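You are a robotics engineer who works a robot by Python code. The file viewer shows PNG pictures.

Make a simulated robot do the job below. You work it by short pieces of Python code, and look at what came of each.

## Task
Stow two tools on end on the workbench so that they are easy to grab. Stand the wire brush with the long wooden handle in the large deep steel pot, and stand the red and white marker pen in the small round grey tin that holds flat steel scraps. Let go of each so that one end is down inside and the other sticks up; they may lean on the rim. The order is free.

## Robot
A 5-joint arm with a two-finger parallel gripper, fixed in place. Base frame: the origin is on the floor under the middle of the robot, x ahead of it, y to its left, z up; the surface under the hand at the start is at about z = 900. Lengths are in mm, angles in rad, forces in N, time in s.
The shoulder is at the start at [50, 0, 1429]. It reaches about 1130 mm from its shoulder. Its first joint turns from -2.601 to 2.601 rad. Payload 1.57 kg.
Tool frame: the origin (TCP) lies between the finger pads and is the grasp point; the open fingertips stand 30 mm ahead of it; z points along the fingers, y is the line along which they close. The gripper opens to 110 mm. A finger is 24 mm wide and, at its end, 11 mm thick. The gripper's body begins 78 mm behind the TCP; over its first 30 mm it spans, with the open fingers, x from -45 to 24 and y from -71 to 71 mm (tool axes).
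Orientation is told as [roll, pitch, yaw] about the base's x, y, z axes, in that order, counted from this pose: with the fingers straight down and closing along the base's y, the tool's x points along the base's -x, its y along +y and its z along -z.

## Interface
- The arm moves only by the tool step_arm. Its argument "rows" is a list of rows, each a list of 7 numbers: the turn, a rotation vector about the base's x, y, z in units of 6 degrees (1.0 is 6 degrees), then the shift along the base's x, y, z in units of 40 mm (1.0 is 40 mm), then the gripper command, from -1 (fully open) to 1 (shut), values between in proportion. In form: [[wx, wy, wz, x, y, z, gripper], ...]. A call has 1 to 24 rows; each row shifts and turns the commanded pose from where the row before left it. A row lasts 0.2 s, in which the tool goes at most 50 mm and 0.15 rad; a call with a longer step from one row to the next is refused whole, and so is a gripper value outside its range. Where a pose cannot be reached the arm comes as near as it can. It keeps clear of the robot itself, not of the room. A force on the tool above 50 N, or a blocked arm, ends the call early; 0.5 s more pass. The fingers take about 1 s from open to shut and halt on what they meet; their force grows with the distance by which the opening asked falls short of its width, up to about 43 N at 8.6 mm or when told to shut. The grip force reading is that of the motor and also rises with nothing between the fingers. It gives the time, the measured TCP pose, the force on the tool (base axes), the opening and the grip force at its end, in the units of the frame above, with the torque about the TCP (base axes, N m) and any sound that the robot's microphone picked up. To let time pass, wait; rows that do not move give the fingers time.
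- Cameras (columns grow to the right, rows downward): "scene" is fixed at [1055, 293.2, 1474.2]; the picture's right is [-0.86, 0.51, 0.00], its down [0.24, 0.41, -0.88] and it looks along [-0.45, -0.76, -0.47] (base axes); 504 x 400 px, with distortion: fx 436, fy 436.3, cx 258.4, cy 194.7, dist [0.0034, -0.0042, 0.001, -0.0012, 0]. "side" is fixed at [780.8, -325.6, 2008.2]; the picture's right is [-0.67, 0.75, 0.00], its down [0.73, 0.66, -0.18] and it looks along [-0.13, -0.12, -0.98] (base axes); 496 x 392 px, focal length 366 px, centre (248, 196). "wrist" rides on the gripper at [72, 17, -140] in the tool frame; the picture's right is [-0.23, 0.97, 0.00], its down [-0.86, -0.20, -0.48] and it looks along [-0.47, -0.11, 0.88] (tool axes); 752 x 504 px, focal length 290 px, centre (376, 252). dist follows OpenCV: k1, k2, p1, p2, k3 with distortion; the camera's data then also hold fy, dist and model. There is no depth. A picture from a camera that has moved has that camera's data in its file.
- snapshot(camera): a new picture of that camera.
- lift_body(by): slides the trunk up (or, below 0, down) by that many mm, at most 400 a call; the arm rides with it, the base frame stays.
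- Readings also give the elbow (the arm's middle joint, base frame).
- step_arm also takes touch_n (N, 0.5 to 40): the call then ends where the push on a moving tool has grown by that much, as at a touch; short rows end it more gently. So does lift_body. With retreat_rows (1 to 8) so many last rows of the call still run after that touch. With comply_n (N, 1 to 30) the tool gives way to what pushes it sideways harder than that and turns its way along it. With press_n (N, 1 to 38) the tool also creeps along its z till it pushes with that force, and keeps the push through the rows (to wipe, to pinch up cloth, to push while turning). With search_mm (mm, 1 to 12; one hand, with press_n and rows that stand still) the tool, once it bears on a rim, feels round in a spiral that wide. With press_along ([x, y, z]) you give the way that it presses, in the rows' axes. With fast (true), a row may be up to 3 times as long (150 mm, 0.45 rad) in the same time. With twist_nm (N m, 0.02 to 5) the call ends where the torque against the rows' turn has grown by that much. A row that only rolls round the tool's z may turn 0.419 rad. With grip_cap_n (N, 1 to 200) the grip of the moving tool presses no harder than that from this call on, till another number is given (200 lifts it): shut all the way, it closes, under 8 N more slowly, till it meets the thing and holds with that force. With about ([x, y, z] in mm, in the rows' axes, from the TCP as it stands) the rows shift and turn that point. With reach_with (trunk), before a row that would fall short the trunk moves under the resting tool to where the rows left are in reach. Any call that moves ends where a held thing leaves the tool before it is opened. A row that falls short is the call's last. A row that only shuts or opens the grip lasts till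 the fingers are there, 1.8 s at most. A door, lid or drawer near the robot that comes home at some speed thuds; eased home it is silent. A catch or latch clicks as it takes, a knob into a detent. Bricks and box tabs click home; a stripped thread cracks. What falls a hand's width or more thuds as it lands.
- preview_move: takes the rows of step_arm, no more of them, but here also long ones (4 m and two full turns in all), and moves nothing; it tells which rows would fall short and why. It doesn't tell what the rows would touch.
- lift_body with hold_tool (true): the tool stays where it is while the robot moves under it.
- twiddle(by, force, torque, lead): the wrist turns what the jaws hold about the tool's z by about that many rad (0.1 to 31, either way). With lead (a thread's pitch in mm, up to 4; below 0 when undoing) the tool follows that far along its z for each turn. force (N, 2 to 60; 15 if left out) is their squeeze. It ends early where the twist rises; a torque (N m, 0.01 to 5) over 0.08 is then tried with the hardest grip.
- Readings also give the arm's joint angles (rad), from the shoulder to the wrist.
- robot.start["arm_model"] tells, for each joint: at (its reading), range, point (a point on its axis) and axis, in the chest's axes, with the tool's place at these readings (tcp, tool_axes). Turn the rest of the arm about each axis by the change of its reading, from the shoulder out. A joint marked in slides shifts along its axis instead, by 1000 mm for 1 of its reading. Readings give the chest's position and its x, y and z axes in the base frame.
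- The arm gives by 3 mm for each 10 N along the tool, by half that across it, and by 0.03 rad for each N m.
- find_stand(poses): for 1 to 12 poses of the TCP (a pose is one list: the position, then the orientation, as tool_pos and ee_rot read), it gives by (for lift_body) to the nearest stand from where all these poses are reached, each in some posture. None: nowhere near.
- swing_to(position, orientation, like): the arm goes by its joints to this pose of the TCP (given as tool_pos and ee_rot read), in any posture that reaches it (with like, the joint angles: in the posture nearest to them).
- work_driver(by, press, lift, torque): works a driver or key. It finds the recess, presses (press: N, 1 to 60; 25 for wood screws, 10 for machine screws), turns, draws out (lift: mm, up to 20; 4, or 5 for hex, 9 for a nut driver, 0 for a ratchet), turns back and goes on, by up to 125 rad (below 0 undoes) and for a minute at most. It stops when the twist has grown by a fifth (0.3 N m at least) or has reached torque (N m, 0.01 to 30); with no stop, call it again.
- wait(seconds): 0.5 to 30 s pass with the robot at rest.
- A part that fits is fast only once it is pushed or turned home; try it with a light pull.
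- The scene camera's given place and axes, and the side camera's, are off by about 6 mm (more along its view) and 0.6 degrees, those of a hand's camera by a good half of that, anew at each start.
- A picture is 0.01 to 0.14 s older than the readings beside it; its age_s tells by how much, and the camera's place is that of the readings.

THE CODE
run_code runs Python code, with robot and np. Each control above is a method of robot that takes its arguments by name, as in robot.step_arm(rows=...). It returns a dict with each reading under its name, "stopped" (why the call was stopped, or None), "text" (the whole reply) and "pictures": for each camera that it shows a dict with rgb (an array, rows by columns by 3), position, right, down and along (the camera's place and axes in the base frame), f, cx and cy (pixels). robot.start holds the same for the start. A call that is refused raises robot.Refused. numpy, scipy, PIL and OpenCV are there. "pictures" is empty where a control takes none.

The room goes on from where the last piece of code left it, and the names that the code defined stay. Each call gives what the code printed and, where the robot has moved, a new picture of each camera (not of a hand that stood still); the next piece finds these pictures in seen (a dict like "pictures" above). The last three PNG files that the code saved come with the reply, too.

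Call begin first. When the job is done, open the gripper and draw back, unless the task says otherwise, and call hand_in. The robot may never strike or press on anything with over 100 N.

Request:
begin()

```text
The code runs in /workdir/runs/start0.
time: 0.0
tool_pos: [760.9, -297.6, 1190.8]
ee_rot: [0.0, 0.0, 0.001]
contact_force: [-0.3, -0.7, -0.2]
torque: [0.03, 0.0, -0.02]
finger_gap: 109.9
gripper_force: 0.0
joint angles: [0.396, 0.0, 0.0, 0.25, 0.0, -1.571, -0.396]
elbow: [669.2, -261.5, 1430.5]
trunk travel left (down, up): [-924.0, 46.0]
chest position: [-0.2, 0.3, 1429.3]
chest axes: [[1.0, 0.0, 0.0001], [0.0, 1.0, 0.0], [-0.0001, 0.0, 1.0]]
at 0 s; pictures: scene, wrist, side
```

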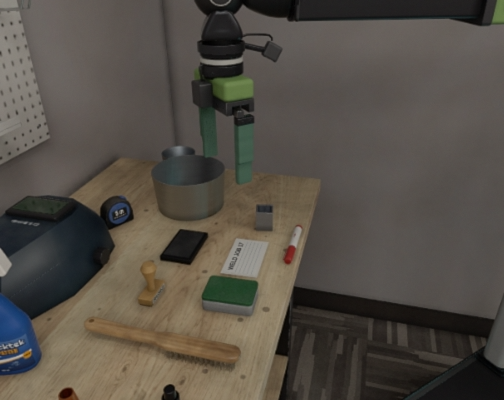

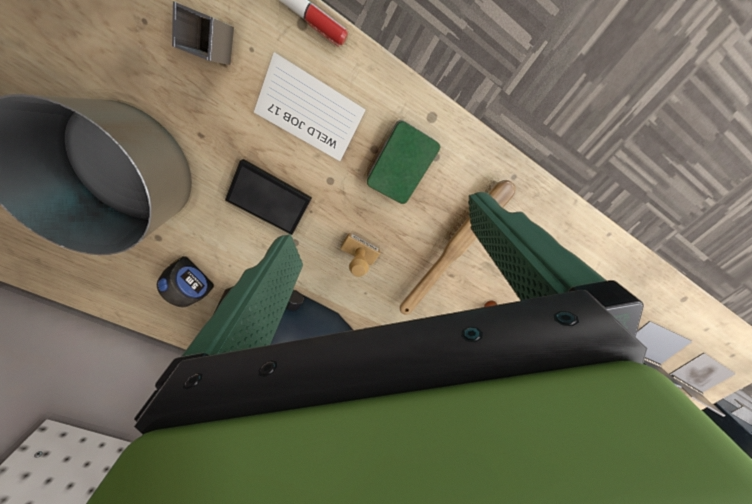

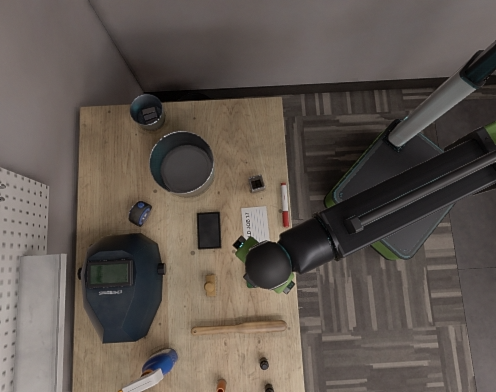

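```python
import pprint
from PIL import Image
st=robot.start
for k,v in st.items():
    if k!='pictures': print(k, ':', v)
for k,p in st['pictures'].items():
    print(k,{a:b for a,b in p.items() if a!='rgb'})
def up(p,name,box=None,s=3):
    im=Image.fromarray(p['rgb'])
    if box: im=im.crop(box)
    im=im.resize((int(im.width*s),int(im.height*s)),Image.LANCZOS); im.save(name)
up(st['pictures']['scene'],'a.png',s=3)
up(st['pictures']['side'],'b.png',s=3)
up(st['pictures']['wrist'],'c.png',s=2)
```

```text
stopped : None
text : time: 0.0
tool_pos: [760.9, -297.6, 1190.8]
ee_rot: [0.0, 0.0, 0.001]
contact_force: [-0.3, -0.7, -0.2]
torque: [0.03, 0.0, -0.02]
finger_gap: 109.9
gripper_force: 0.0
joint angles: [0.396, 0.0, 0.0, 0.25, 0.0, -1.571, -0.396]
elbow: [669.2, -261.5, 1430.5]
trunk travel left (down, up): [-924.0, 46.0]
chest position: [-0.2, 0.3, 1429.3]
chest axes: [[1.0, 0.0, 0.0001], [0.0, 1.0, 0.0], [-0.0001, 0.0, 1.0]]
time : 0.0
tool_pos : [760.9, -297.6, 1190.8]
ee_rot : [0.0, 0.0, 0.001]
contact_force : [-0.3, -0.7, -0.2]
torque : [0.03, 0.0, -0.02]
finger_gap : 109.9
gripper_force : 0.0
joint angles : [0.396, 0.0, 0.0, 0.25, 0.0, -1.571, -0.396]
elbow : [669.2, -261.5, 1430.5]
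trunk travel left (down, up) : [-924.0, 46.0]
chest position : [-0.2, 0.3, 1429.3]
chest axes : [[1.0, 0.0, 0.0001], [0.0, 1.0, 0.0], [-0.0001, 0.0, 1.0]]
arm_model : {'at': [0.39619, 0.0, 0.0, 0.25011, 0.0, -1.5708, -0.39636], 'range': [[-2.56563, 2.56563], [0.0, 0.0], [0.0, 0.0], [0.0, 0.38397], [-2.86234, 2.86234], [-2.00713, 2.00713], [-3.00197, 3.00197]], 'point': [[50.1, 0.0, -109.9], [50.1, 0.0, 0.1], [419.1, -154.4, 0.1], [668.3, -258.6, 0.1], [668.3, -258.6, 0.1], [760.6, -297.2, 0.1], [760.5, -297.2, -64.9]], 'axis': [[-0.0001, 0.0, -1.0], [0.0, 0.0, 0.0], [0.0, 0.0, 0.0], [0.9225, -0.386, -0.0001], [0.9225, -0.386, -0.0001], [-0.386, -0.9225, 0.0001], [-0.0001, 0.0, -1.0]], 'slides': [False, False, False, True, False, False, False], 'tcp': [760.5, -297.2, -237.9], 'tool_axes': [[-1.0, 0.0, 0.0001], [0.0, 1.0, 0.0], [-0.0001, 0.0, -1.0]]}
scene {'position': array([1055. ,  293.2, 1474.2]), 'right': array([-0.8592,  0.5117,  0.    ]), 'down': array([ 0.2424,  0.407 , -0.8807]), 'along': array([-0.4506, -0.7567, -0.4738]), 'f': 436.0, 'cx': 258.4, 'cy': 194.7, 'fy': 436.3, 'dist': array([ 0.0034, -0.0042,  0.001 , -0.0012,  0.    ]), 'model': 'radial', 'age_s': 0.097}
wrist {'position': array([ 688.1, -281.2, 1331.7]), 'right': array([2.270e-01, 9.739e-01, 3.000e-04]), 'down': array([ 0.8556, -0.1995,  0.4776]), 'along': array([ 0.4652, -0.1081, -0.8786]), 'f': 290.4, 'cx': 376.0, 'cy': 252.0, 'age_s': 0.045}
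side {'position': array([ 780.8, -325.6, 2008.2]), 'right': array([-0.6655,  0.7464,  0.    ]), 'down': array([ 0.7346,  0.655 , -0.1769]), 'along': array([-0.132 , -0.1177, -0.9842]), 'f': 366.2, 'cx': 248.0, 'cy': 196.0, 'age_s': 0.088}
at 0 s; pictures: a.png, b.png, c.png
```

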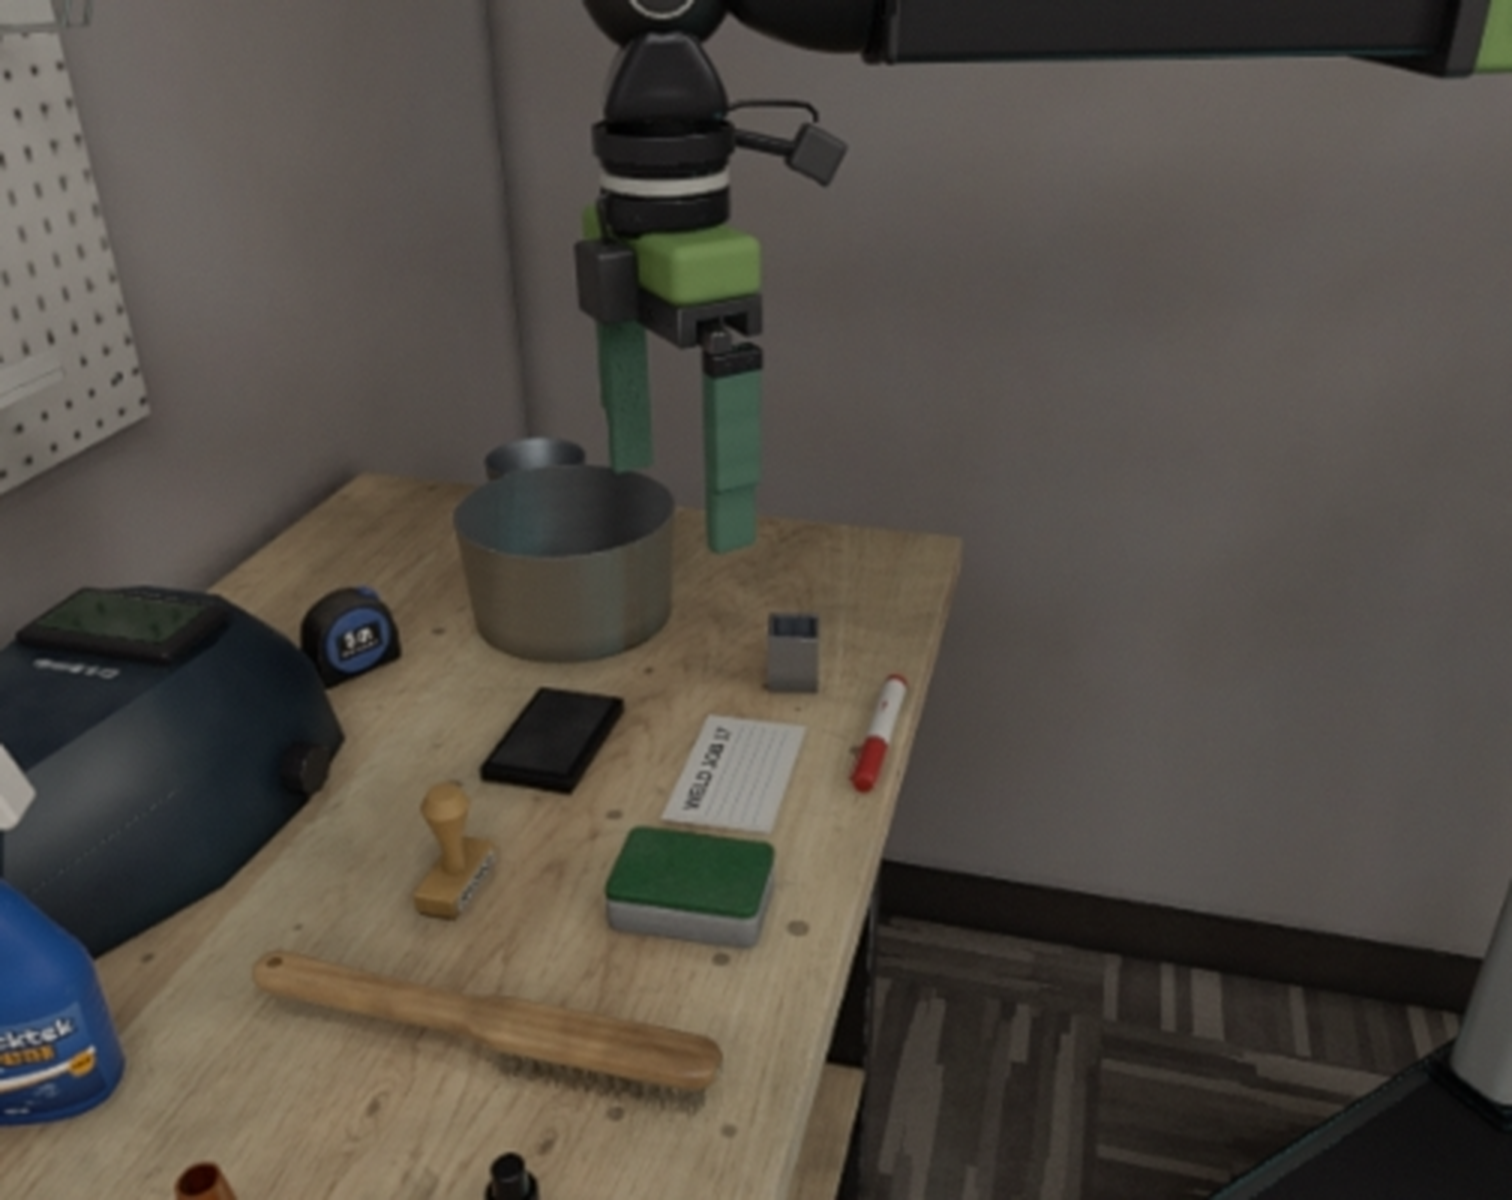

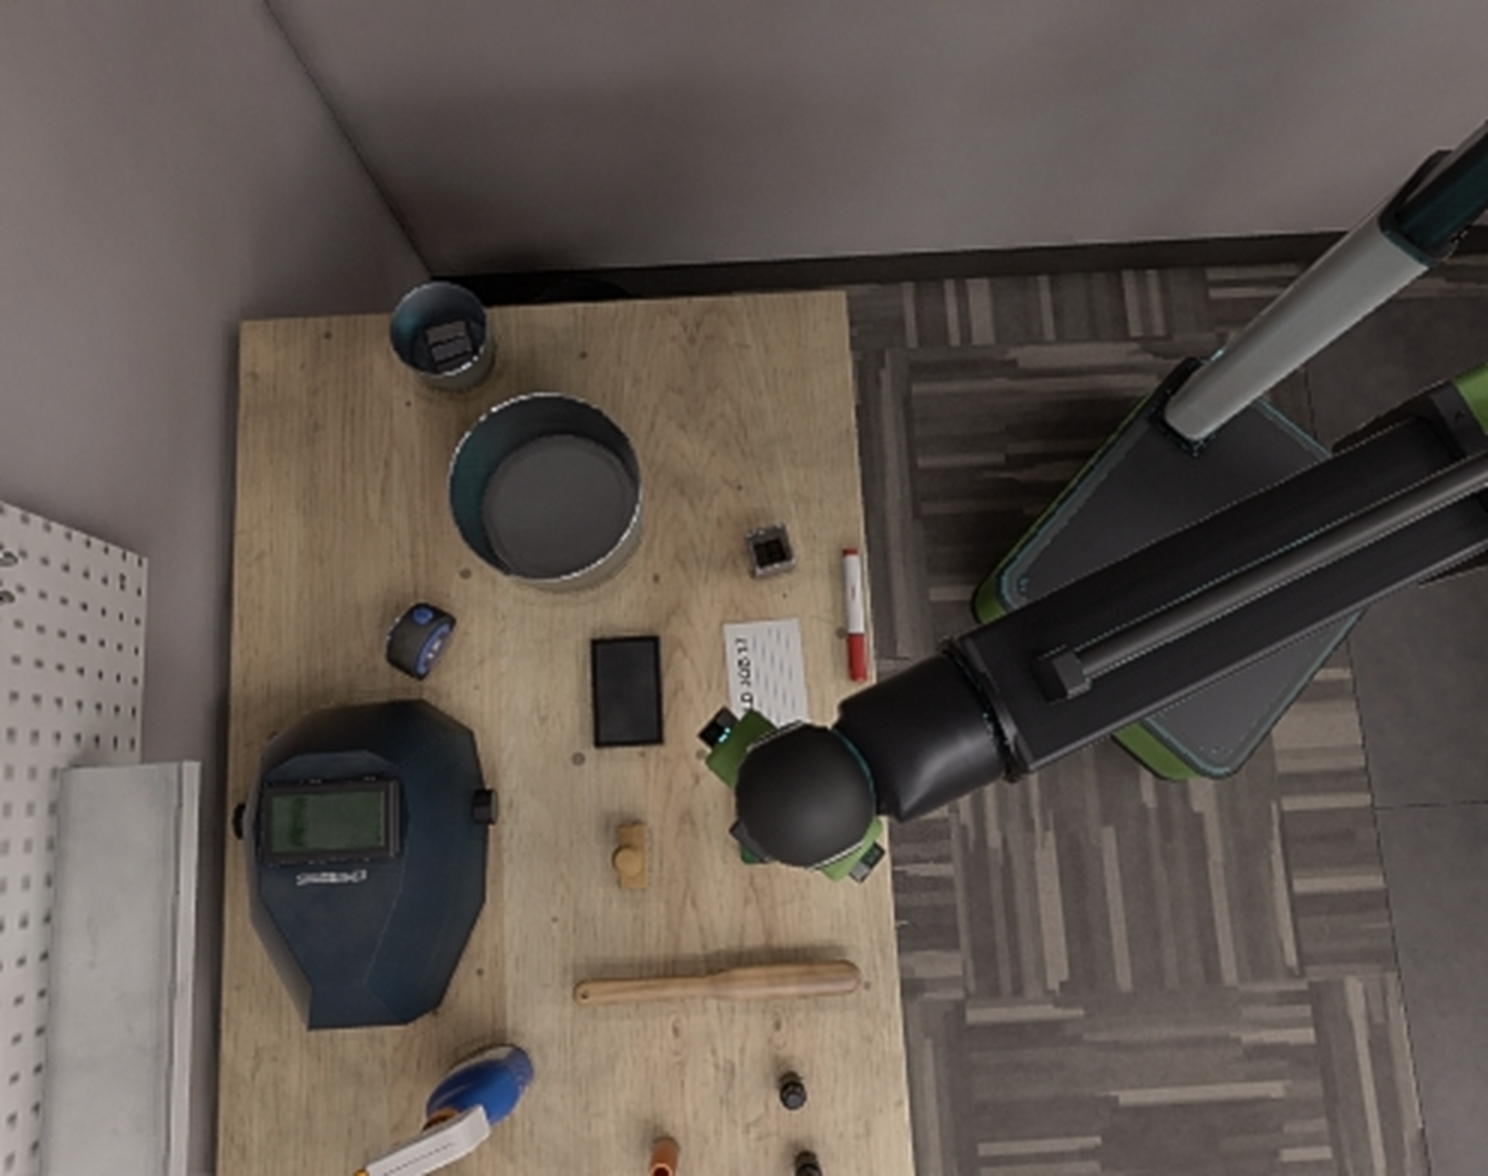

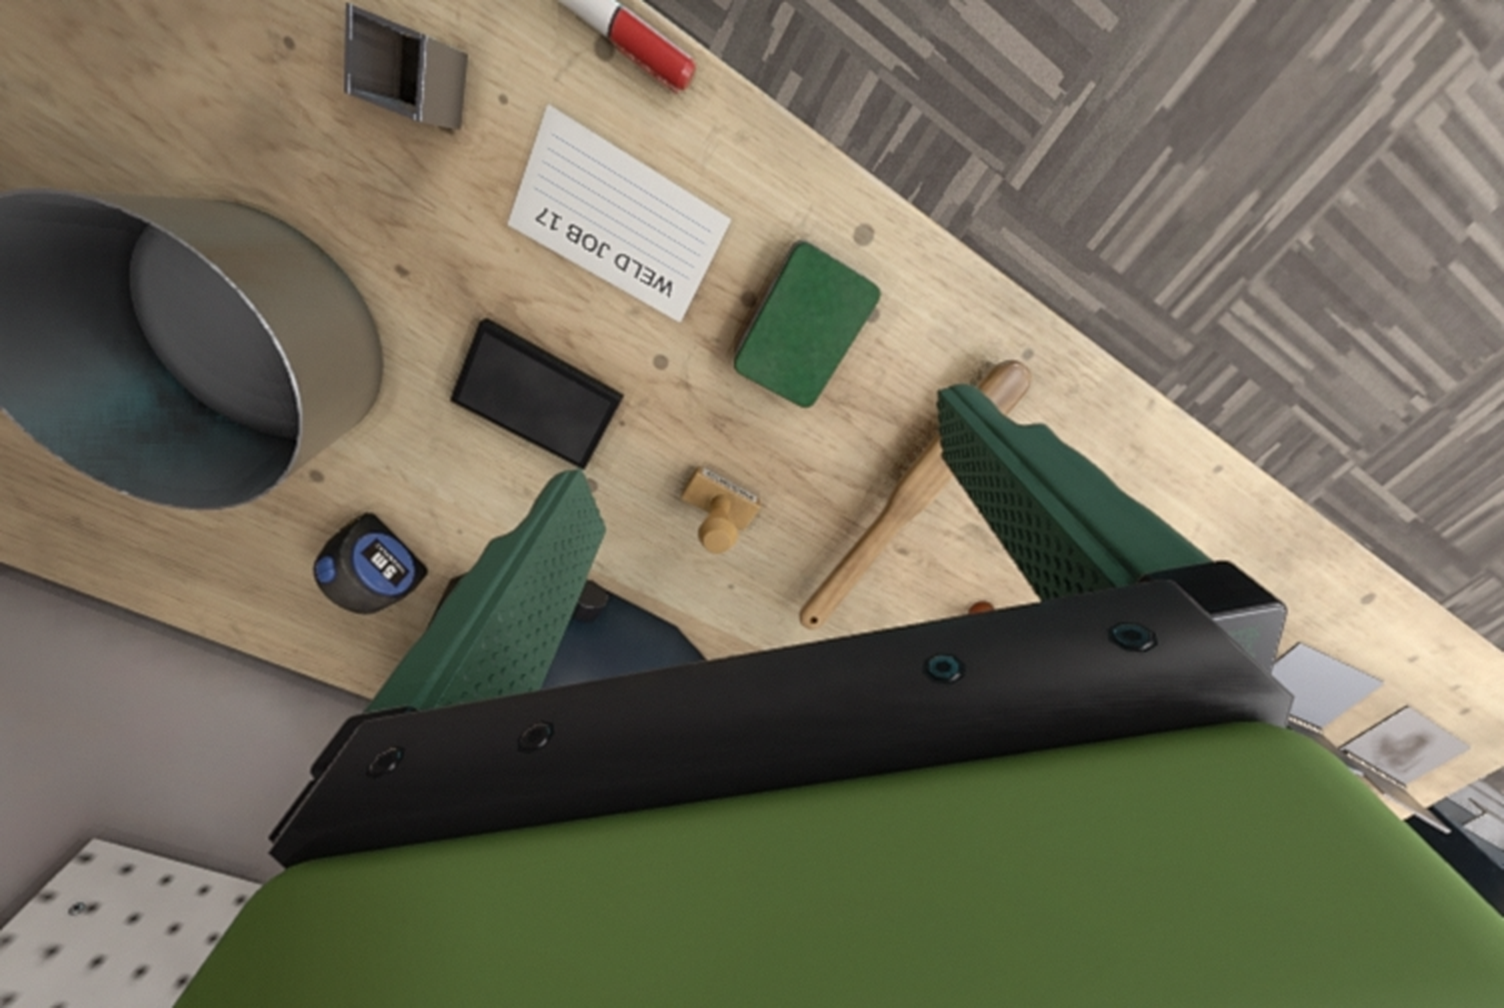

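```python
import cv2
from scipy.spatial.transform import Rotation as Rot
np.set_printoptions(precision=1,suppress=True)
def ray(p,u,v):
    if 'dist' in p and p.get('dist') is not None:
        K=np.array([[p['f'],0,p['cx']],[0,p.get('fy',p['f']),p['cy']],[0,0,1.]])
        x,y=cv2.undistortPoints(np.array([[[u,v]]],float),K,np.array(p['dist'],float))[0,0]
    else:
        x=(u-p['cx'])/p['f']; y=(v-p['cy'])/p['f']
    d=np.array(p['along'])+x*np.array(p['right'])+y*np.array(p['down'])
    return np.array(p['position'],float), d/np.linalg.norm(d)
def onz(p,u,v,z):
    o,d=ray(p,u,v); return o+d*(z-o[2])/d[2]
def tri(*obs):
    A=np.zeros((3,3));b=np.zeros(3);rs=[]
    for p,u,v in obs:
        o,d=ray(p,u,v); M=np.eye(3)-np.outer(d,d);A+=M;b+=M@o;rs.append((o,M))
    X=np.linalg.solve(A,b)
    return X,[round(float(np.linalg.norm(M@(X-o))),1) for o,M in rs]
def proj(p,X):
    X=np.asarray(X,float)-p['position']
    z=X@p['along']; x=X@p['right']/z;y=X@p['down']/z
    return np.stack([p['cx']+p['f']*x,p['cy']+p.get('fy',p['f'])*y],-1)
P0=st['pictures'];sc,si,wr=P0['scene'],P0['side'],P0['wrist']
print('brush hole',tri((sc,274/3,961/3),(si,584/3,994/3),(wr,814/2,620/2)))
print('brush head',tri((sc,716/3,1058/3),(si,858/3,976/3),(wr,1020/2,366/2)))
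print('marker cap',tri((sc,862/3,783/3),(si,858/3,680/3),(wr,688/2,78/2)))
print('marker end',tri((sc,898/3,680/3),(si,850/3,550/3)))
print('card c1',tri((sc,708/3,716/3),(si,724/3,624/3),(wr,509/2,224/2)))
print('card c2',tri((sc,806/3,727/3),(si,798/3,618/3),(wr,550/2,105/2)))
print('knot',tri((sc,614/3,815/3),(si,578/3,759/3),(wr,586/2,483/2)))
print('pot rim centre',tri((sc,565/3,513/3),(si,545/3,488/3)))
print('tin rim centre',tri((sc,535/3,458/3),(si,439/3,329/3)))
for n,(u,v) in dict(c1=(241,321),c2=(846,291),e=(910,1170),e2=(218,1170)).items(): print(n,onz(si,u/3,v/3,900))
```

```text
brush hole (array([1016.8, -307.3,  948.1]), [2.9, 3.7, 5.9])
brush head (array([ 836.7, -130.1,  941.8]), [1.6, 3.7, 4.7])
marker cap (array([ 627.3, -307. ,  922.1]), [0.2, 3.2, 3.3])
marker end (array([ 533.3, -400.1,  925. ]), [2.3, 2.3])
card c1 (array([ 673.8, -444.3,  912.8]), [2.0, 3.0, 4.7])
card c2 (array([ 619.7, -392.1,  915.1]), [1.0, 3.5, 4.1])
knot (array([ 833.4, -437.3,  914.8]), [73.1, 45.5, 28.9])
pot rim centre (array([ 699.4, -648.1, 1008.7]), [0.5, 0.5])
tin rim centre (array([ 648.4, -851.5,  973.9]), [0.3, 0.3])
c1 [  773.9 -1054.    900. ]
c2 [ 316.4 -592.5  900. ]
e [941.8  26.1 900. ]
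e2 [1372.8 -457.3  900. ]
at 0 s; pictures: none, as the robot has not moved
```

```python
R0=np.diag([-1.,1,-1])
def Rof(e): return Rot.from_euler('xyz',e).as_matrix()@R0
def eof(R): return Rot.from_matrix(R@R0.T).as_euler('xyz')
U=np.deg2rad(6)
for rows in ([[0,0,0,0,0,-1,-1]]*4,[[0,0,0,0,0,1,-1]]*2,[[0,0,0,0,-1,0,-1]]*6,[[0,-1,0,0,0,0,-1]]*8):
    r=robot.preview_move(rows=rows); print(r['text']);print('--')
```

```text
would fall short: row 1, 2, 3, 4 (row 1: the arm can't take that pose from this posture; short by 39.0 mm and 0.0 rad; no clear posture reaches the last pose from here; with reach_with the robot looks for a place from which the rows are in reach)
--
would fall short: row 1, 2 (row 1: the arm can't take that pose from this posture; short by 41.0 mm and 0.0 rad; no clear posture reaches the last pose from here; with reach_with the robot looks for a place from which the rows are in reach)
--
every row is in reach
--
would fall short: row 2, 3, 4, 5, 6, 7, 8 (row 2: the arm can't take that pose from this posture; short by 1.0 mm and 0.105 rad; no clear posture reaches the last pose from here; with reach_with the robot looks for a place from which the rows are in reach)
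--
at 0 s; pictures: scene, wrist, side
```

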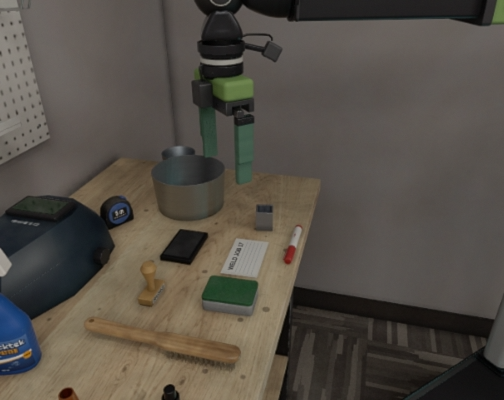

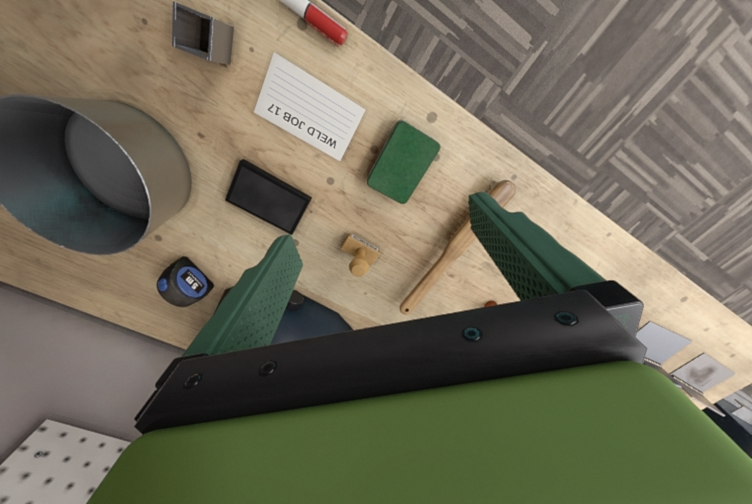

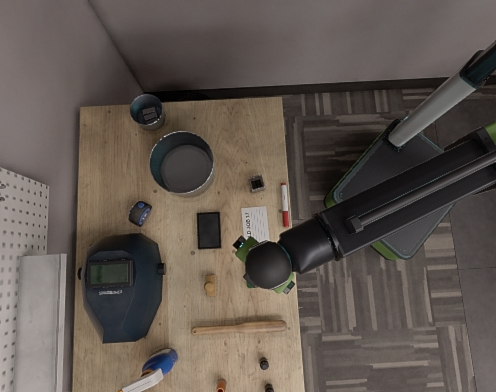

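```python
AM=st['arm_model']; IDX=[0,3,4,5,6]
q0=np.array(AM['at']); CH0=np.array(st['chest position'])
def fk(q,cz):
    # q: 5 joints; cz: chest z
    p=np.array(AM['tcp'],float); R=np.array(AM['tool_axes'],float).T
    for k in range(4,-1,-1):
        i=IDX[k]; a=np.array(AM['axis'][i]); a=a/np.linalg.norm(a); d=q[k]-q0[i]
        if AM['slides'][i]: p=p+a*d*1000
        else:
            Q=Rot.from_rotvec(a*d).as_matrix(); o=np.array(AM['point'][i]); p=o+Q@(p-o); R=Q@R
    return p+np.array([0.3,-0.3,cz-0.5]),R
LIM=np.array([AM['range'][i] for i in IDX])
from scipy.optimize import least_squares
def ik(p,R,seed):
    def f(x):
        pp,RR=fk(x[:5],x[5]*1000)
        return np.r_[(pp-p)/200,Rot.from_matrix(RR@R.T).as_rotvec()]
    s=least_squares(f,np.r_[seed[:5],1.3],xtol=1e-10)
    q=s.x[:5]; ok=bool(np.all(q>=LIM[:,0]) and np.all(q<=LIM[:,1]) and s.cost<1e-8)
    return q,s.x[5]*1000,ok
S=dict(st); G=-1.0
def upd(r,show=True):
    global S
    S=r
    if show: print('stop:',r['stopped'],'| pos',r['tool_pos'],'rot',r['ee_rot'],'F',r['contact_force'],'T',r['torque'],'gap',r['finger_gap'],'gf',r['gripper_force'],'q',r['joint angles'],'cz',r['chest position'][2], [l for l in r['text'].split('\n') if 'sound' in l.lower() or 'heard' in l.lower()])
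    return r
def qnow(): return np.array(S['joint angles'])[IDX]
def cznow(): return S['chest position'][2]
def pose(): return np.array(S['tool_pos'],float),Rof(S['ee_rot'])
def rows_from(poses,p,R,g):
    rows=[]
    for pp,RR in poses:
        rows.append([*(Rot.from_matrix(RR@R.T).as_rotvec()/U),*((pp-p)/40),g]); p,R=pp,RR
    return [[float(x) for x in r] for r in rows]
def jpath(qt,step=30,ang=0.1):
    qa=qnow();cz=cznow()
    n=1
    while True:
        ps=[fk(qa+(qt-qa)*k/n,cz) for k in range(n+1)]
        if all(np.linalg.norm(a[0]-b[0])<=step and Rot.from_matrix(a[1]@b[1].T).magnitude()<=ang for a,b in zip(ps,ps[1:])): break
        n+=1
    return ps[1:]
def run_poses(ps,**kw):
    while ps:
        p,R=pose()
        r=upd(robot.step_arm(rows=rows_from(ps[:24],p,R,G),**kw),show=len(ps)<=24); ps=ps[24:]
        if r['stopped']: print('STOPPED',r['text']); return r
    return r
def goq(qt,step=30,ang=0.1,**kw): return run_poses(jpath(np.array(qt,float),step,ang),**kw)
def lift(by,**kw): return upd(robot.lift_body(by=float(by),**kw))
print(fk(qnow(),cznow()))
def Rzx(z,x):
    z=np.array(z,float);z/=np.linalg.norm(z);x=np.array(x,float);x=x-z*(x@z);x/=np.linalg.norm(x)
    return np.c_[x,np.cross(z,x),z]
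CAMP=np.array([72,17,-140.])
p,R=pose(); print(R.T@(wr['position']-p), R.T@wr['right'],R.T@wr['down'],R.T@wr['along'])
CAMR=R.T@np.c_[wr['right'],wr['down'],wr['along']]; CAMP=R.T@(wr['position']-p)
def vcam(p,R):
    M=R@CAMR
    return dict(position=p+R@CAMP,right=M[:,0],down=M[:,1],along=M[:,2],f=290.4,cx=376,cy=252)
for q in ([0.85,0.37,0,-1.2,0],[0.9,0.38,0,-1.0,0],[0.8,0.33,0,-1.3,0]):
    p,R=fk(np.array(q),cznow()); c=vcam(p,R); print(p,c['position'],proj(c,[648,-851,950]),proj(c,[699,-648,950]))
```

```text
(array([ 760.7, -297.3, 1190.9]), array([[-1.,  0., -0.],
       [ 0.,  1.,  0.],
       [ 0.,  0., -1.]]))
[  72.8   16.5 -140.9] [-0.2  1.  -0. ] [-0.9 -0.2 -0.5] [-0.5 -0.1  0.9]
[ 694.6 -733.7 1207.1] [ 628.6 -633.5 1312. ] [286.2 147.4] [401.9  -9.1]
[ 689.7 -806.  1228.6] [ 617.2 -688.2 1307.8] [290.7  40.3] [ 449.9 -256.3]
[ 686.9 -655.7 1199.6] [ 623.6 -566.9 1315.9] [276.1 210.5] [375.6 103. ]
at 0 s; pictures: none, as the robot has not moved
```

```python
r=goq([0.92,0.375,0,-1.40,0.0],step=35)
print(fk(qnow(),cznow())[0])
V={}
V['t1']=robot.snapshot(camera='wrist')['pictures']['wrist']
up(V['t1'],'a.png',s=2)
```

```text
stop: None | pos [617.3, -743.7, 1194.1] rot [0.005, -0.169, -0.919] F [-0.5, -0.5, -0.1] T [0.01, 0.02, 0.0] gap 109.9 gf 0.1 q [0.92, 0.0, 0.0, 0.375, 0.003, -1.401, 0.0] cz 1429.1 []
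[ 617.5 -743.9 1194.1]
at 4 s; pictures: scene, wrist, side, a.png
```

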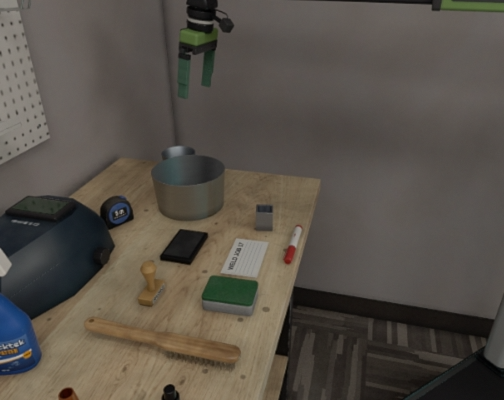

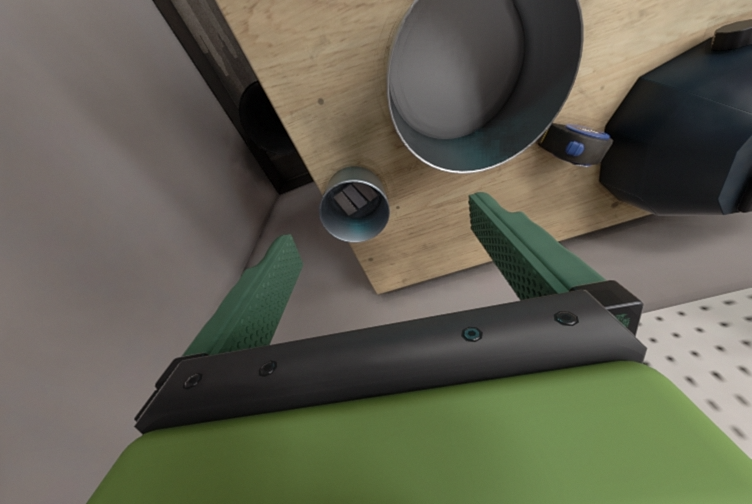

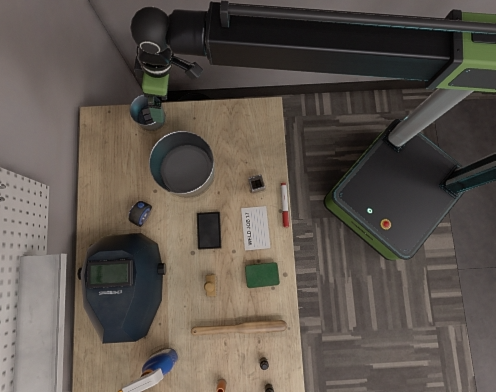

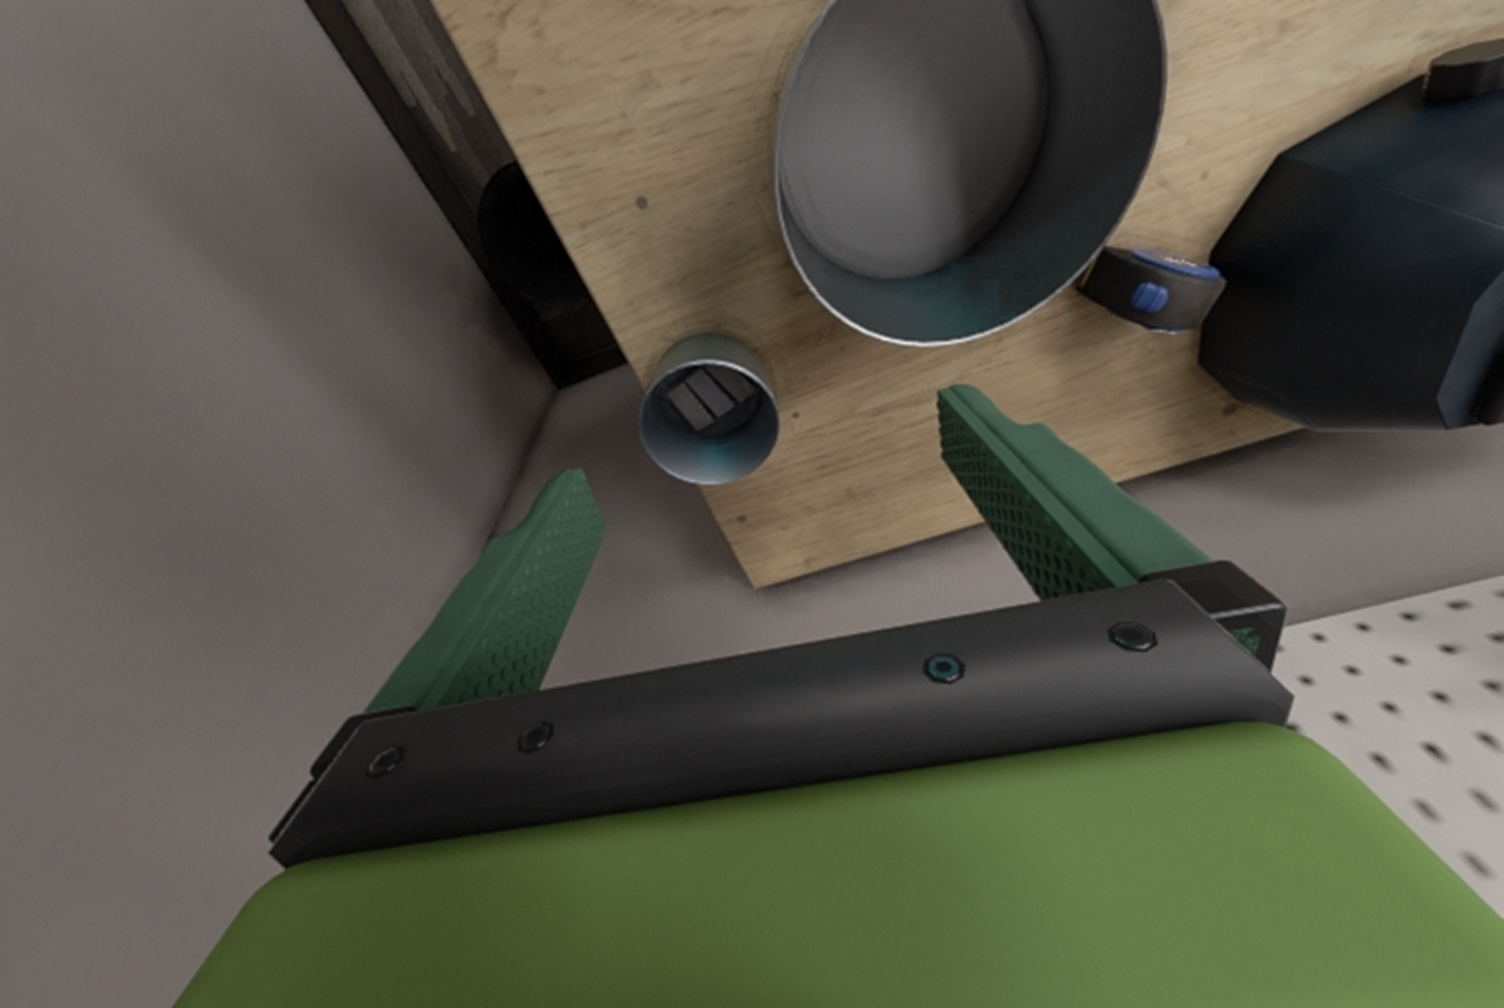

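```python
def snap(n,cam='wrist'):
    V[n]=robot.snapshot(camera=cam)['pictures'][cam]; return V[n]
V['side1']=seen['side'];V['scene1']=seen['scene']
goq([0.78,0.25,0,-1.5,0.0],step=35); snap('p1')
goq([0.96,0.38,0,-0.95,0.0],step=35); lift(-120); snap('t2')
up(V['p1'],'a.png',s=2);up(V['t2'],'b.png',s=2)
```

```text
stop: None | pos [610.6, -553.7, 1192.9] rot [-0.009, -0.081, -0.781] F [0.0, 0.2, 0.6] T [0.01, -0.01, -0.01] gap 109.9 gf 0.1 q [0.778, 0.0, 0.0, 0.248, -0.009, -1.489, 0.005] cz 1429.3 []
stop: None | pos [644.0, -839.4, 1231.3] rot [0.002, -0.597, -0.951] F [-0.2, 0.9, -0.5] T [0.02, 0.02, 0.0] gap 109.9 gf 0.0 q [0.956, 0.0, 0.0, 0.375, 0.005, -0.976, -0.007] cz 1428.5 []
stop: None | pos [644.7, -839.9, 1111.5] rot [0.002, -0.597, -0.951] F [0.0, -0.4, 0.2] T [0.0, -0.01, -0.03] gap 109.9 gf 0.1 q [0.955, 0.0, 0.0, 0.375, 0.005, -0.976, -0.005] cz 1307.8 []
at 9 s; pictures: scene, wrist, side, a.png, b.png
```

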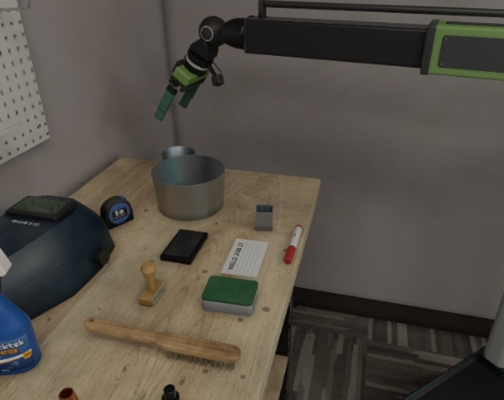

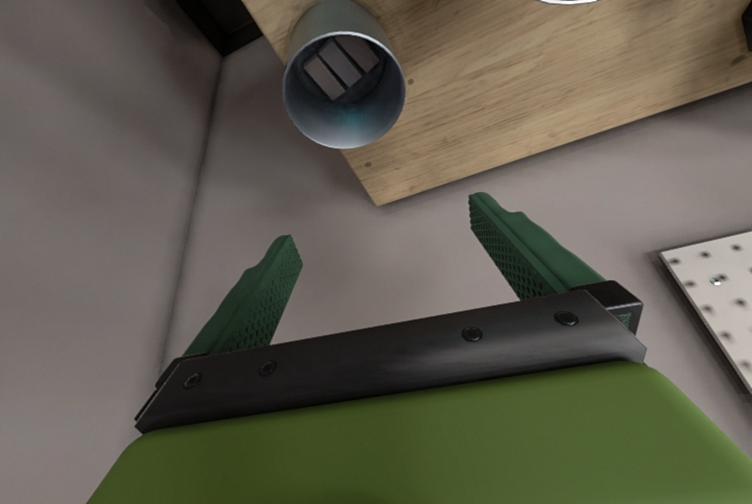

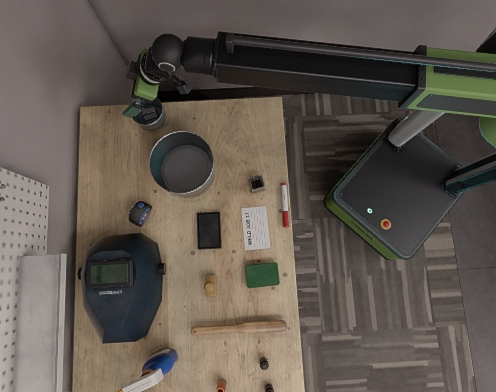

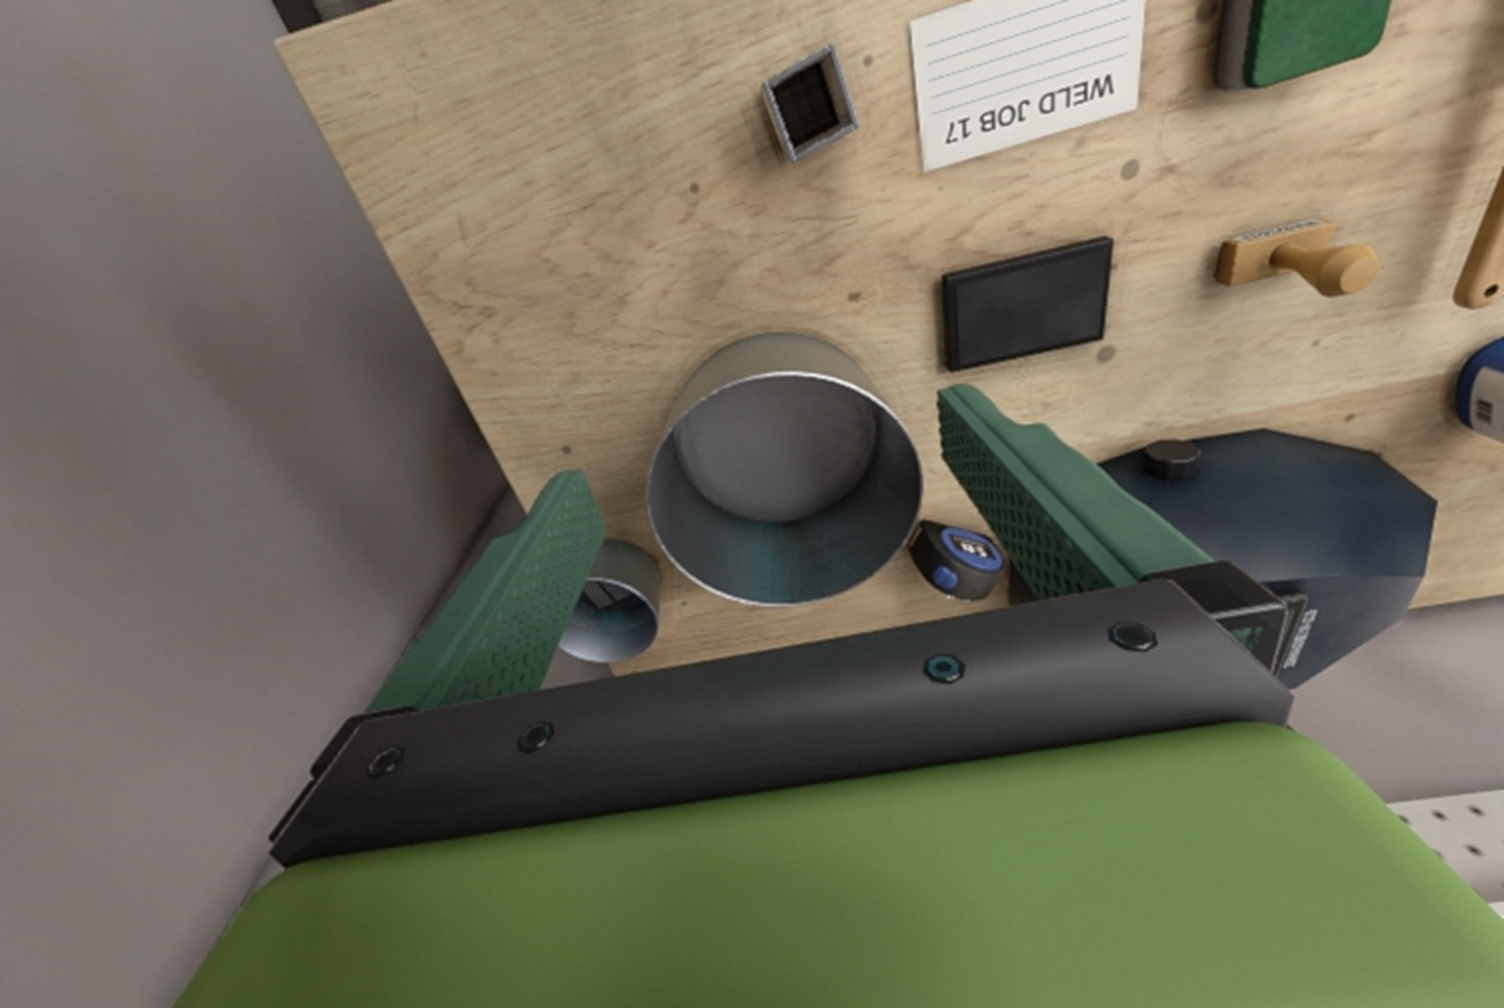

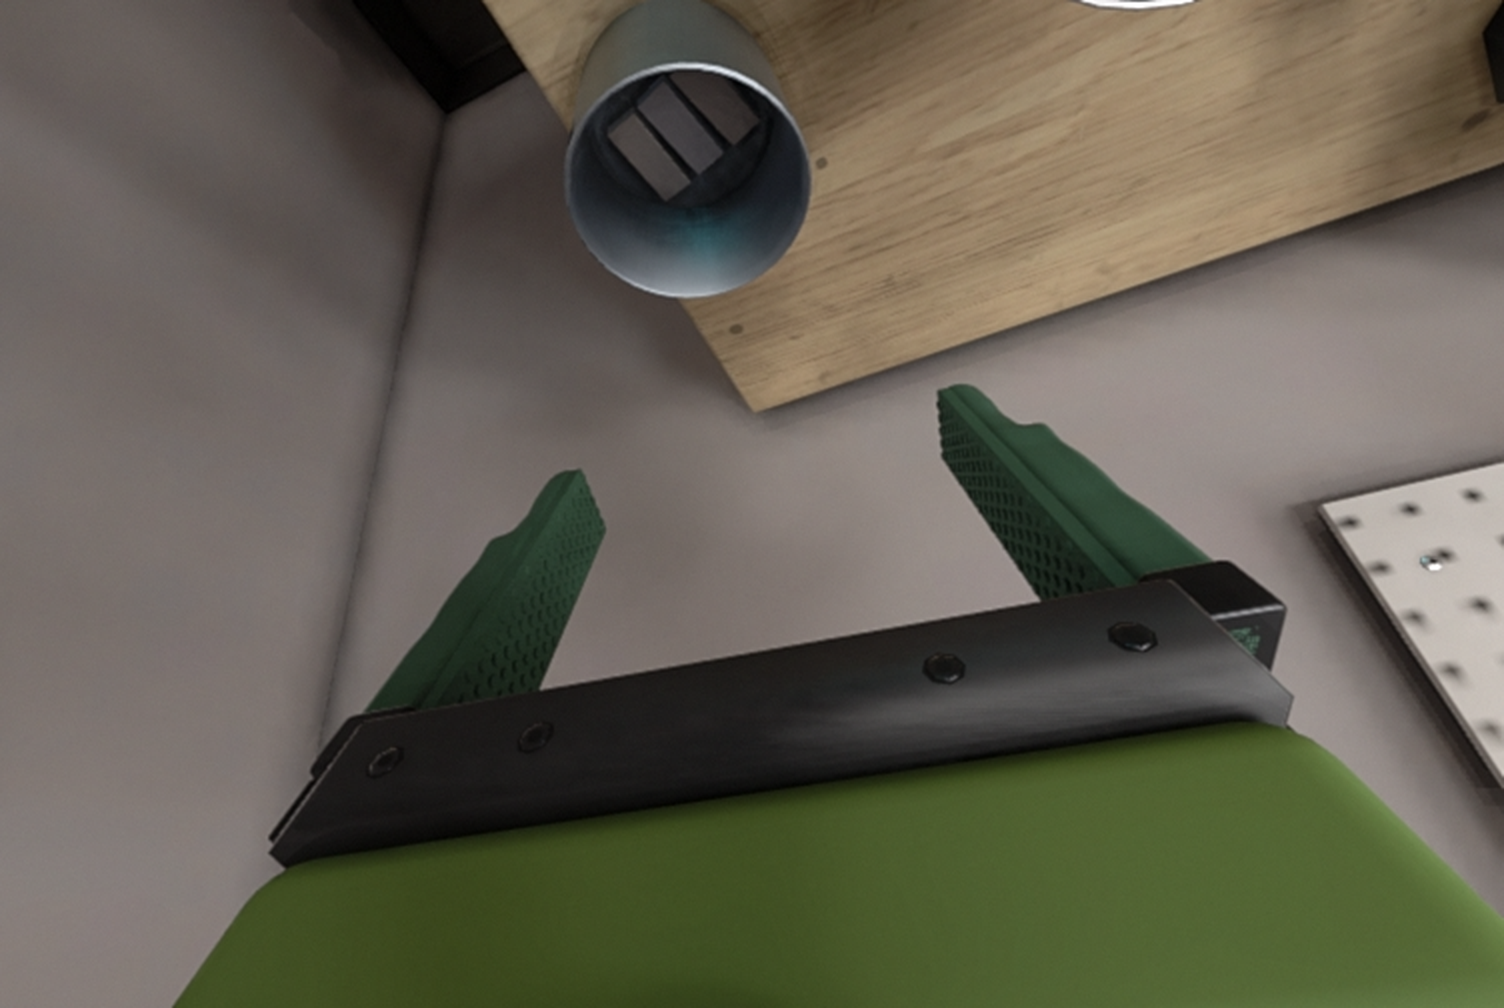

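```python
t1,t2,p1=V['t1'],V['t2'],V['p1']
print('corner',tri((t1,757/2,588/2),(t2,757/2,412/2),(si,241/3,321/3)), tri((t1,757/2,588/2),(t2,757/2,412/2)))
print('knot a',tri((t1,796/2,414/2),(t2,822/2,163/2),(p1,684/2,603/2)))
print('knot b',tri((t1,642/2,203/2),(p1,567/2,450/2)))
print('knot c',tri((wr,660/2,362/2),(p1,1130/2,169/2)))
print('knot d',tri((wr,402/2,270/2),(p1,854/2,296/2)))
print('card',tri((wr,509/2,224/2),(p1,925/2,170/2)))
def fitc(obs,x0):
    def f(x):
        out=[]
        for p,pts,s in obs:
            for u,v in pts:
                X=onz(p,u/s,v/s,x[2]); out.append(np.hypot(*(X[:2]-x[:2]))-x[3])
        return out
    s=least_squares(f,x0); return s.x,np.round(s.fun,1)
tin_obs=[(t1,[(640,422),(709,361),(779,424),(712,484),(660,380),(760,467)],2),(t2,[(566,180),(686,63),(811,185),(692,297),(600,98),(776,262)],2)]
print('tin',fitc(tin_obs,[648,-851,974,45]))
print('tin+side',fitc(tin_obs+[(si,[(390,328),(438,282),(489,328),(440,376)],3),(sc,[(485,460),(585,456),(535,438)],3)],[648,-851,974,45]))
pot_obs=[(p1,[(647,495),(785,372),(923,485),(780,604)],2),(t1,[(776,160),(925,344),(1166,70),(830,3),(1100,255)],2),(wr,[(298,420),(215,508),(40,190),(240,290),(125,493)],2)]
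print('pot',fitc(pot_obs,[699,-648,1008,90]))
print('pot+side',fitc(pot_obs+[(si,[(449,487),(545,393),(641,487),(545,582)],3),(sc,[(455,518),(675,506),(565,557)],3)],[699,-648,1008,90]))
print('scraps',tri((t1,699/2,432/2),(t2,666/2,200/2)),tri((t1,668/2,394/2),(t2,608/2,133/2)),tri((t1,755/2,388/2),(t2,759/2,121/2)))
up(t2,'a.png',(270,0,420,160),6)
```

```text
corner (array([  774.9, -1050.5,   902.8]), [0.5, 1.3, 1.7]) (array([  777.4, -1053.6,   898.8]), [0.4, 0.4])
knot a (array([ 720.6, -852.3,  901. ]), [0.7, 0.6, 0.7])
knot b (array([ 557.5, -753.2,  901. ]), [0.9, 0.9])
knot c (array([ 783.8, -373.8,  903.7]), [1.3, 1.3])
knot d (array([ 682.8, -529.2,  901.4]), [1.6, 1.6])
card (array([ 673. , -443.5,  904.5]), [1.4, 1.4])
tin (array([ 648.2, -860.6,  956.3,   51. ]), array([-0.9, -0.8, -1.3,  0.5, -1.7,  0.4,  0.6,  1.5,  0.5,  0.1,  1.3,
       -0.2]))
tin+side (array([ 644.9, -851.1,  974.2,   48.5]), array([-0.6, -0.2, -1.4, -0.1, -1.1, -0.1,  1. ,  2.2, -2.1, -3.5,  2.4,
       -4.1,  3.3, -0.5, -1.4,  3.5,  2.9, -2.8,  2.8]))
pot (array([ 697.4, -650.3, 1001.8,   91.6]), array([-0.8, -1.2,  0.8,  0.6,  0.3,  0.8, -0.4,  0. ,  2.8, -1.4, -1.8,
        0.5,  1.6, -1.9]))
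pot+side (array([ 695.7, -648.4, 1008.7,   90.3]), array([-1.1,  0.2,  0.4, -2. ,  1.4,  1.7, -3.2, -0.2,  1.3,  3.8, -1.3,
        0.1,  6.2, -5. ,  2.8,  0.4, -2.8,  2.8,  2.7, -1.1, -7. ]))
scraps (array([ 658.7, -916.5,  871.3]), [0.4, 0.4]) (array([ 624.9, -911.9,  832.9]), [0.2, 0.2]) (array([ 675.2, -837.6,  916.9]), [0.1, 0.1])
at 9 s; pictures: a.png
```

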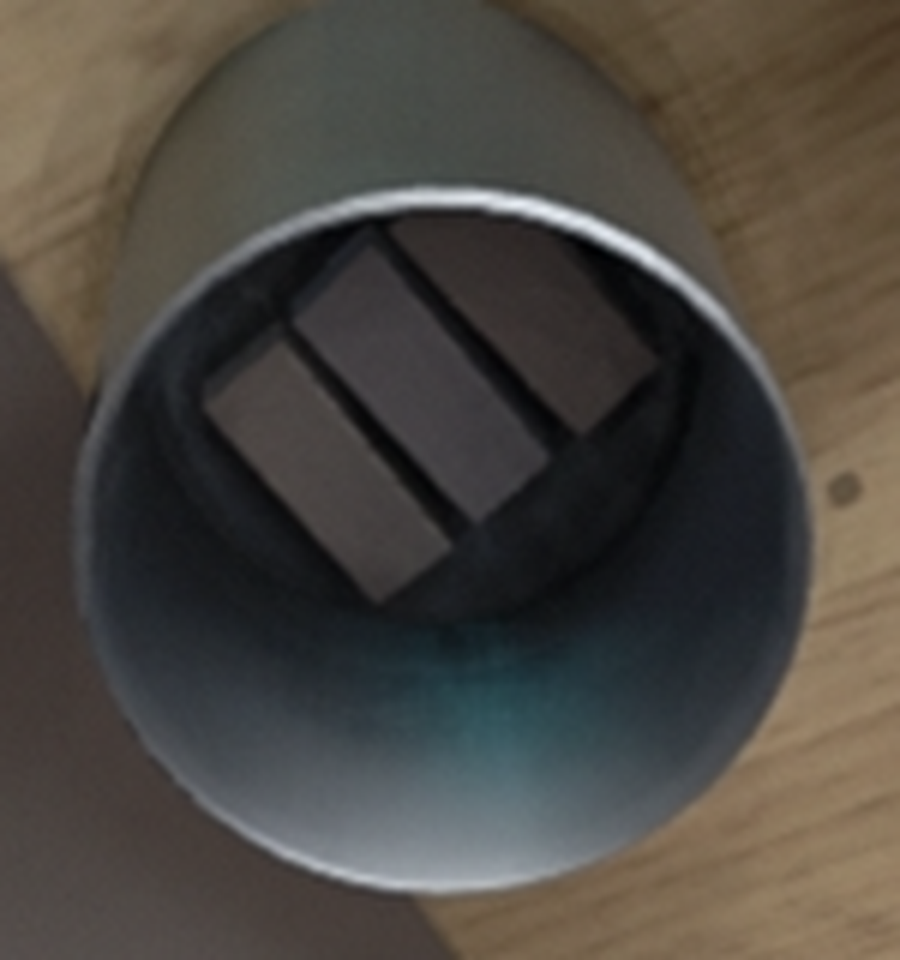

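```python
lift(100)
def goto(p,R,seed=None,step=30,ang=0.1):
    q,cz,ok=ik(np.array(p,float),R,qnow() if seed is None else np.array(seed,float))
    assert ok,(q,cz)
    if cz>cznow()+1: lift(cz-cznow()); goq(q,step,ang)
    else:
        goq(q,step,ang)
        if cz<cznow()-1: lift(cz-cznow())
    return q,cz
goq([0.6,0.12,0,-1.5708,0.0],step=35); snap('m1')
lift(-100); snap('m2')
lift(100)
goq([0.25,0.33,0,-1.5708,0.9],step=35); lift(-60); snap('b1')
up(V['m1'],'a.png',s=2);up(V['m2'],'b.png',s=2);up(V['b1'],'c.png',s=2)
```

```text
stop: None | pos [645.0, -840.4, 1211.5] rot [0.002, -0.597, -0.951] F [0.3, 0.5, 0.2] T [-0.01, -0.01, -0.01] gap 109.9 gf 0.1 q [0.956, 0.0, 0.0, 0.375, 0.005, -0.976, -0.007] cz 1408.6 []
stop: None | pos [576.4, -363.3, 1170.9] rot [0.001, -0.001, -0.606] F [-0.4, -0.3, -0.9] T [0.03, -0.01, -0.02] gap 109.9 gf 0.0 q [0.602, 0.0, 0.0, 0.12, 0.0, -1.569, 0.003] cz 1408.4 []
stop: None | pos [577.4, -362.1, 1071.3] rot [0.003, 0.001, -0.606] F [0.6, 0.2, 0.1] T [0.01, -0.03, -0.03] gap 109.9 gf 0.0 q [0.602, 0.0, 0.0, 0.12, 0.002, -1.571, 0.002] cz 1309.6 []
stop: None | pos [577.0, -362.9, 1169.9] rot [0.003, 0.001, -0.606] F [-0.1, 0.0, -0.3] T [0.0, 0.02, -0.03] gap 109.9 gf 0.0 q [0.604, 0.0, 0.0, 0.12, 0.002, -1.571, 0.002] cz 1408.8 []
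stop: None | pos [872.7, -210.1, 1171.2] rot [-0.007, 0.001, -1.147] F [-1.0, 0.2, 0.4] T [0.0, 0.0, 0.01] gap 109.9 gf 0.1 q [0.248, 0.0, 0.0, 0.332, -0.002, -1.578, 0.897] cz 1409.2 []
stop: None | pos [871.9, -208.9, 1110.9] rot [-0.005, 0.001, -1.143] F [0.1, -0.1, 0.2] T [-0.03, 0.0, 0.01] gap 109.9 gf 0.1 q [0.25, 0.0, 0.0, 0.33, -0.002, -1.576, 0.897] cz 1348.6 []
at 22 s; pictures: scene, wrist, side, a.png, b.png, c.png
```

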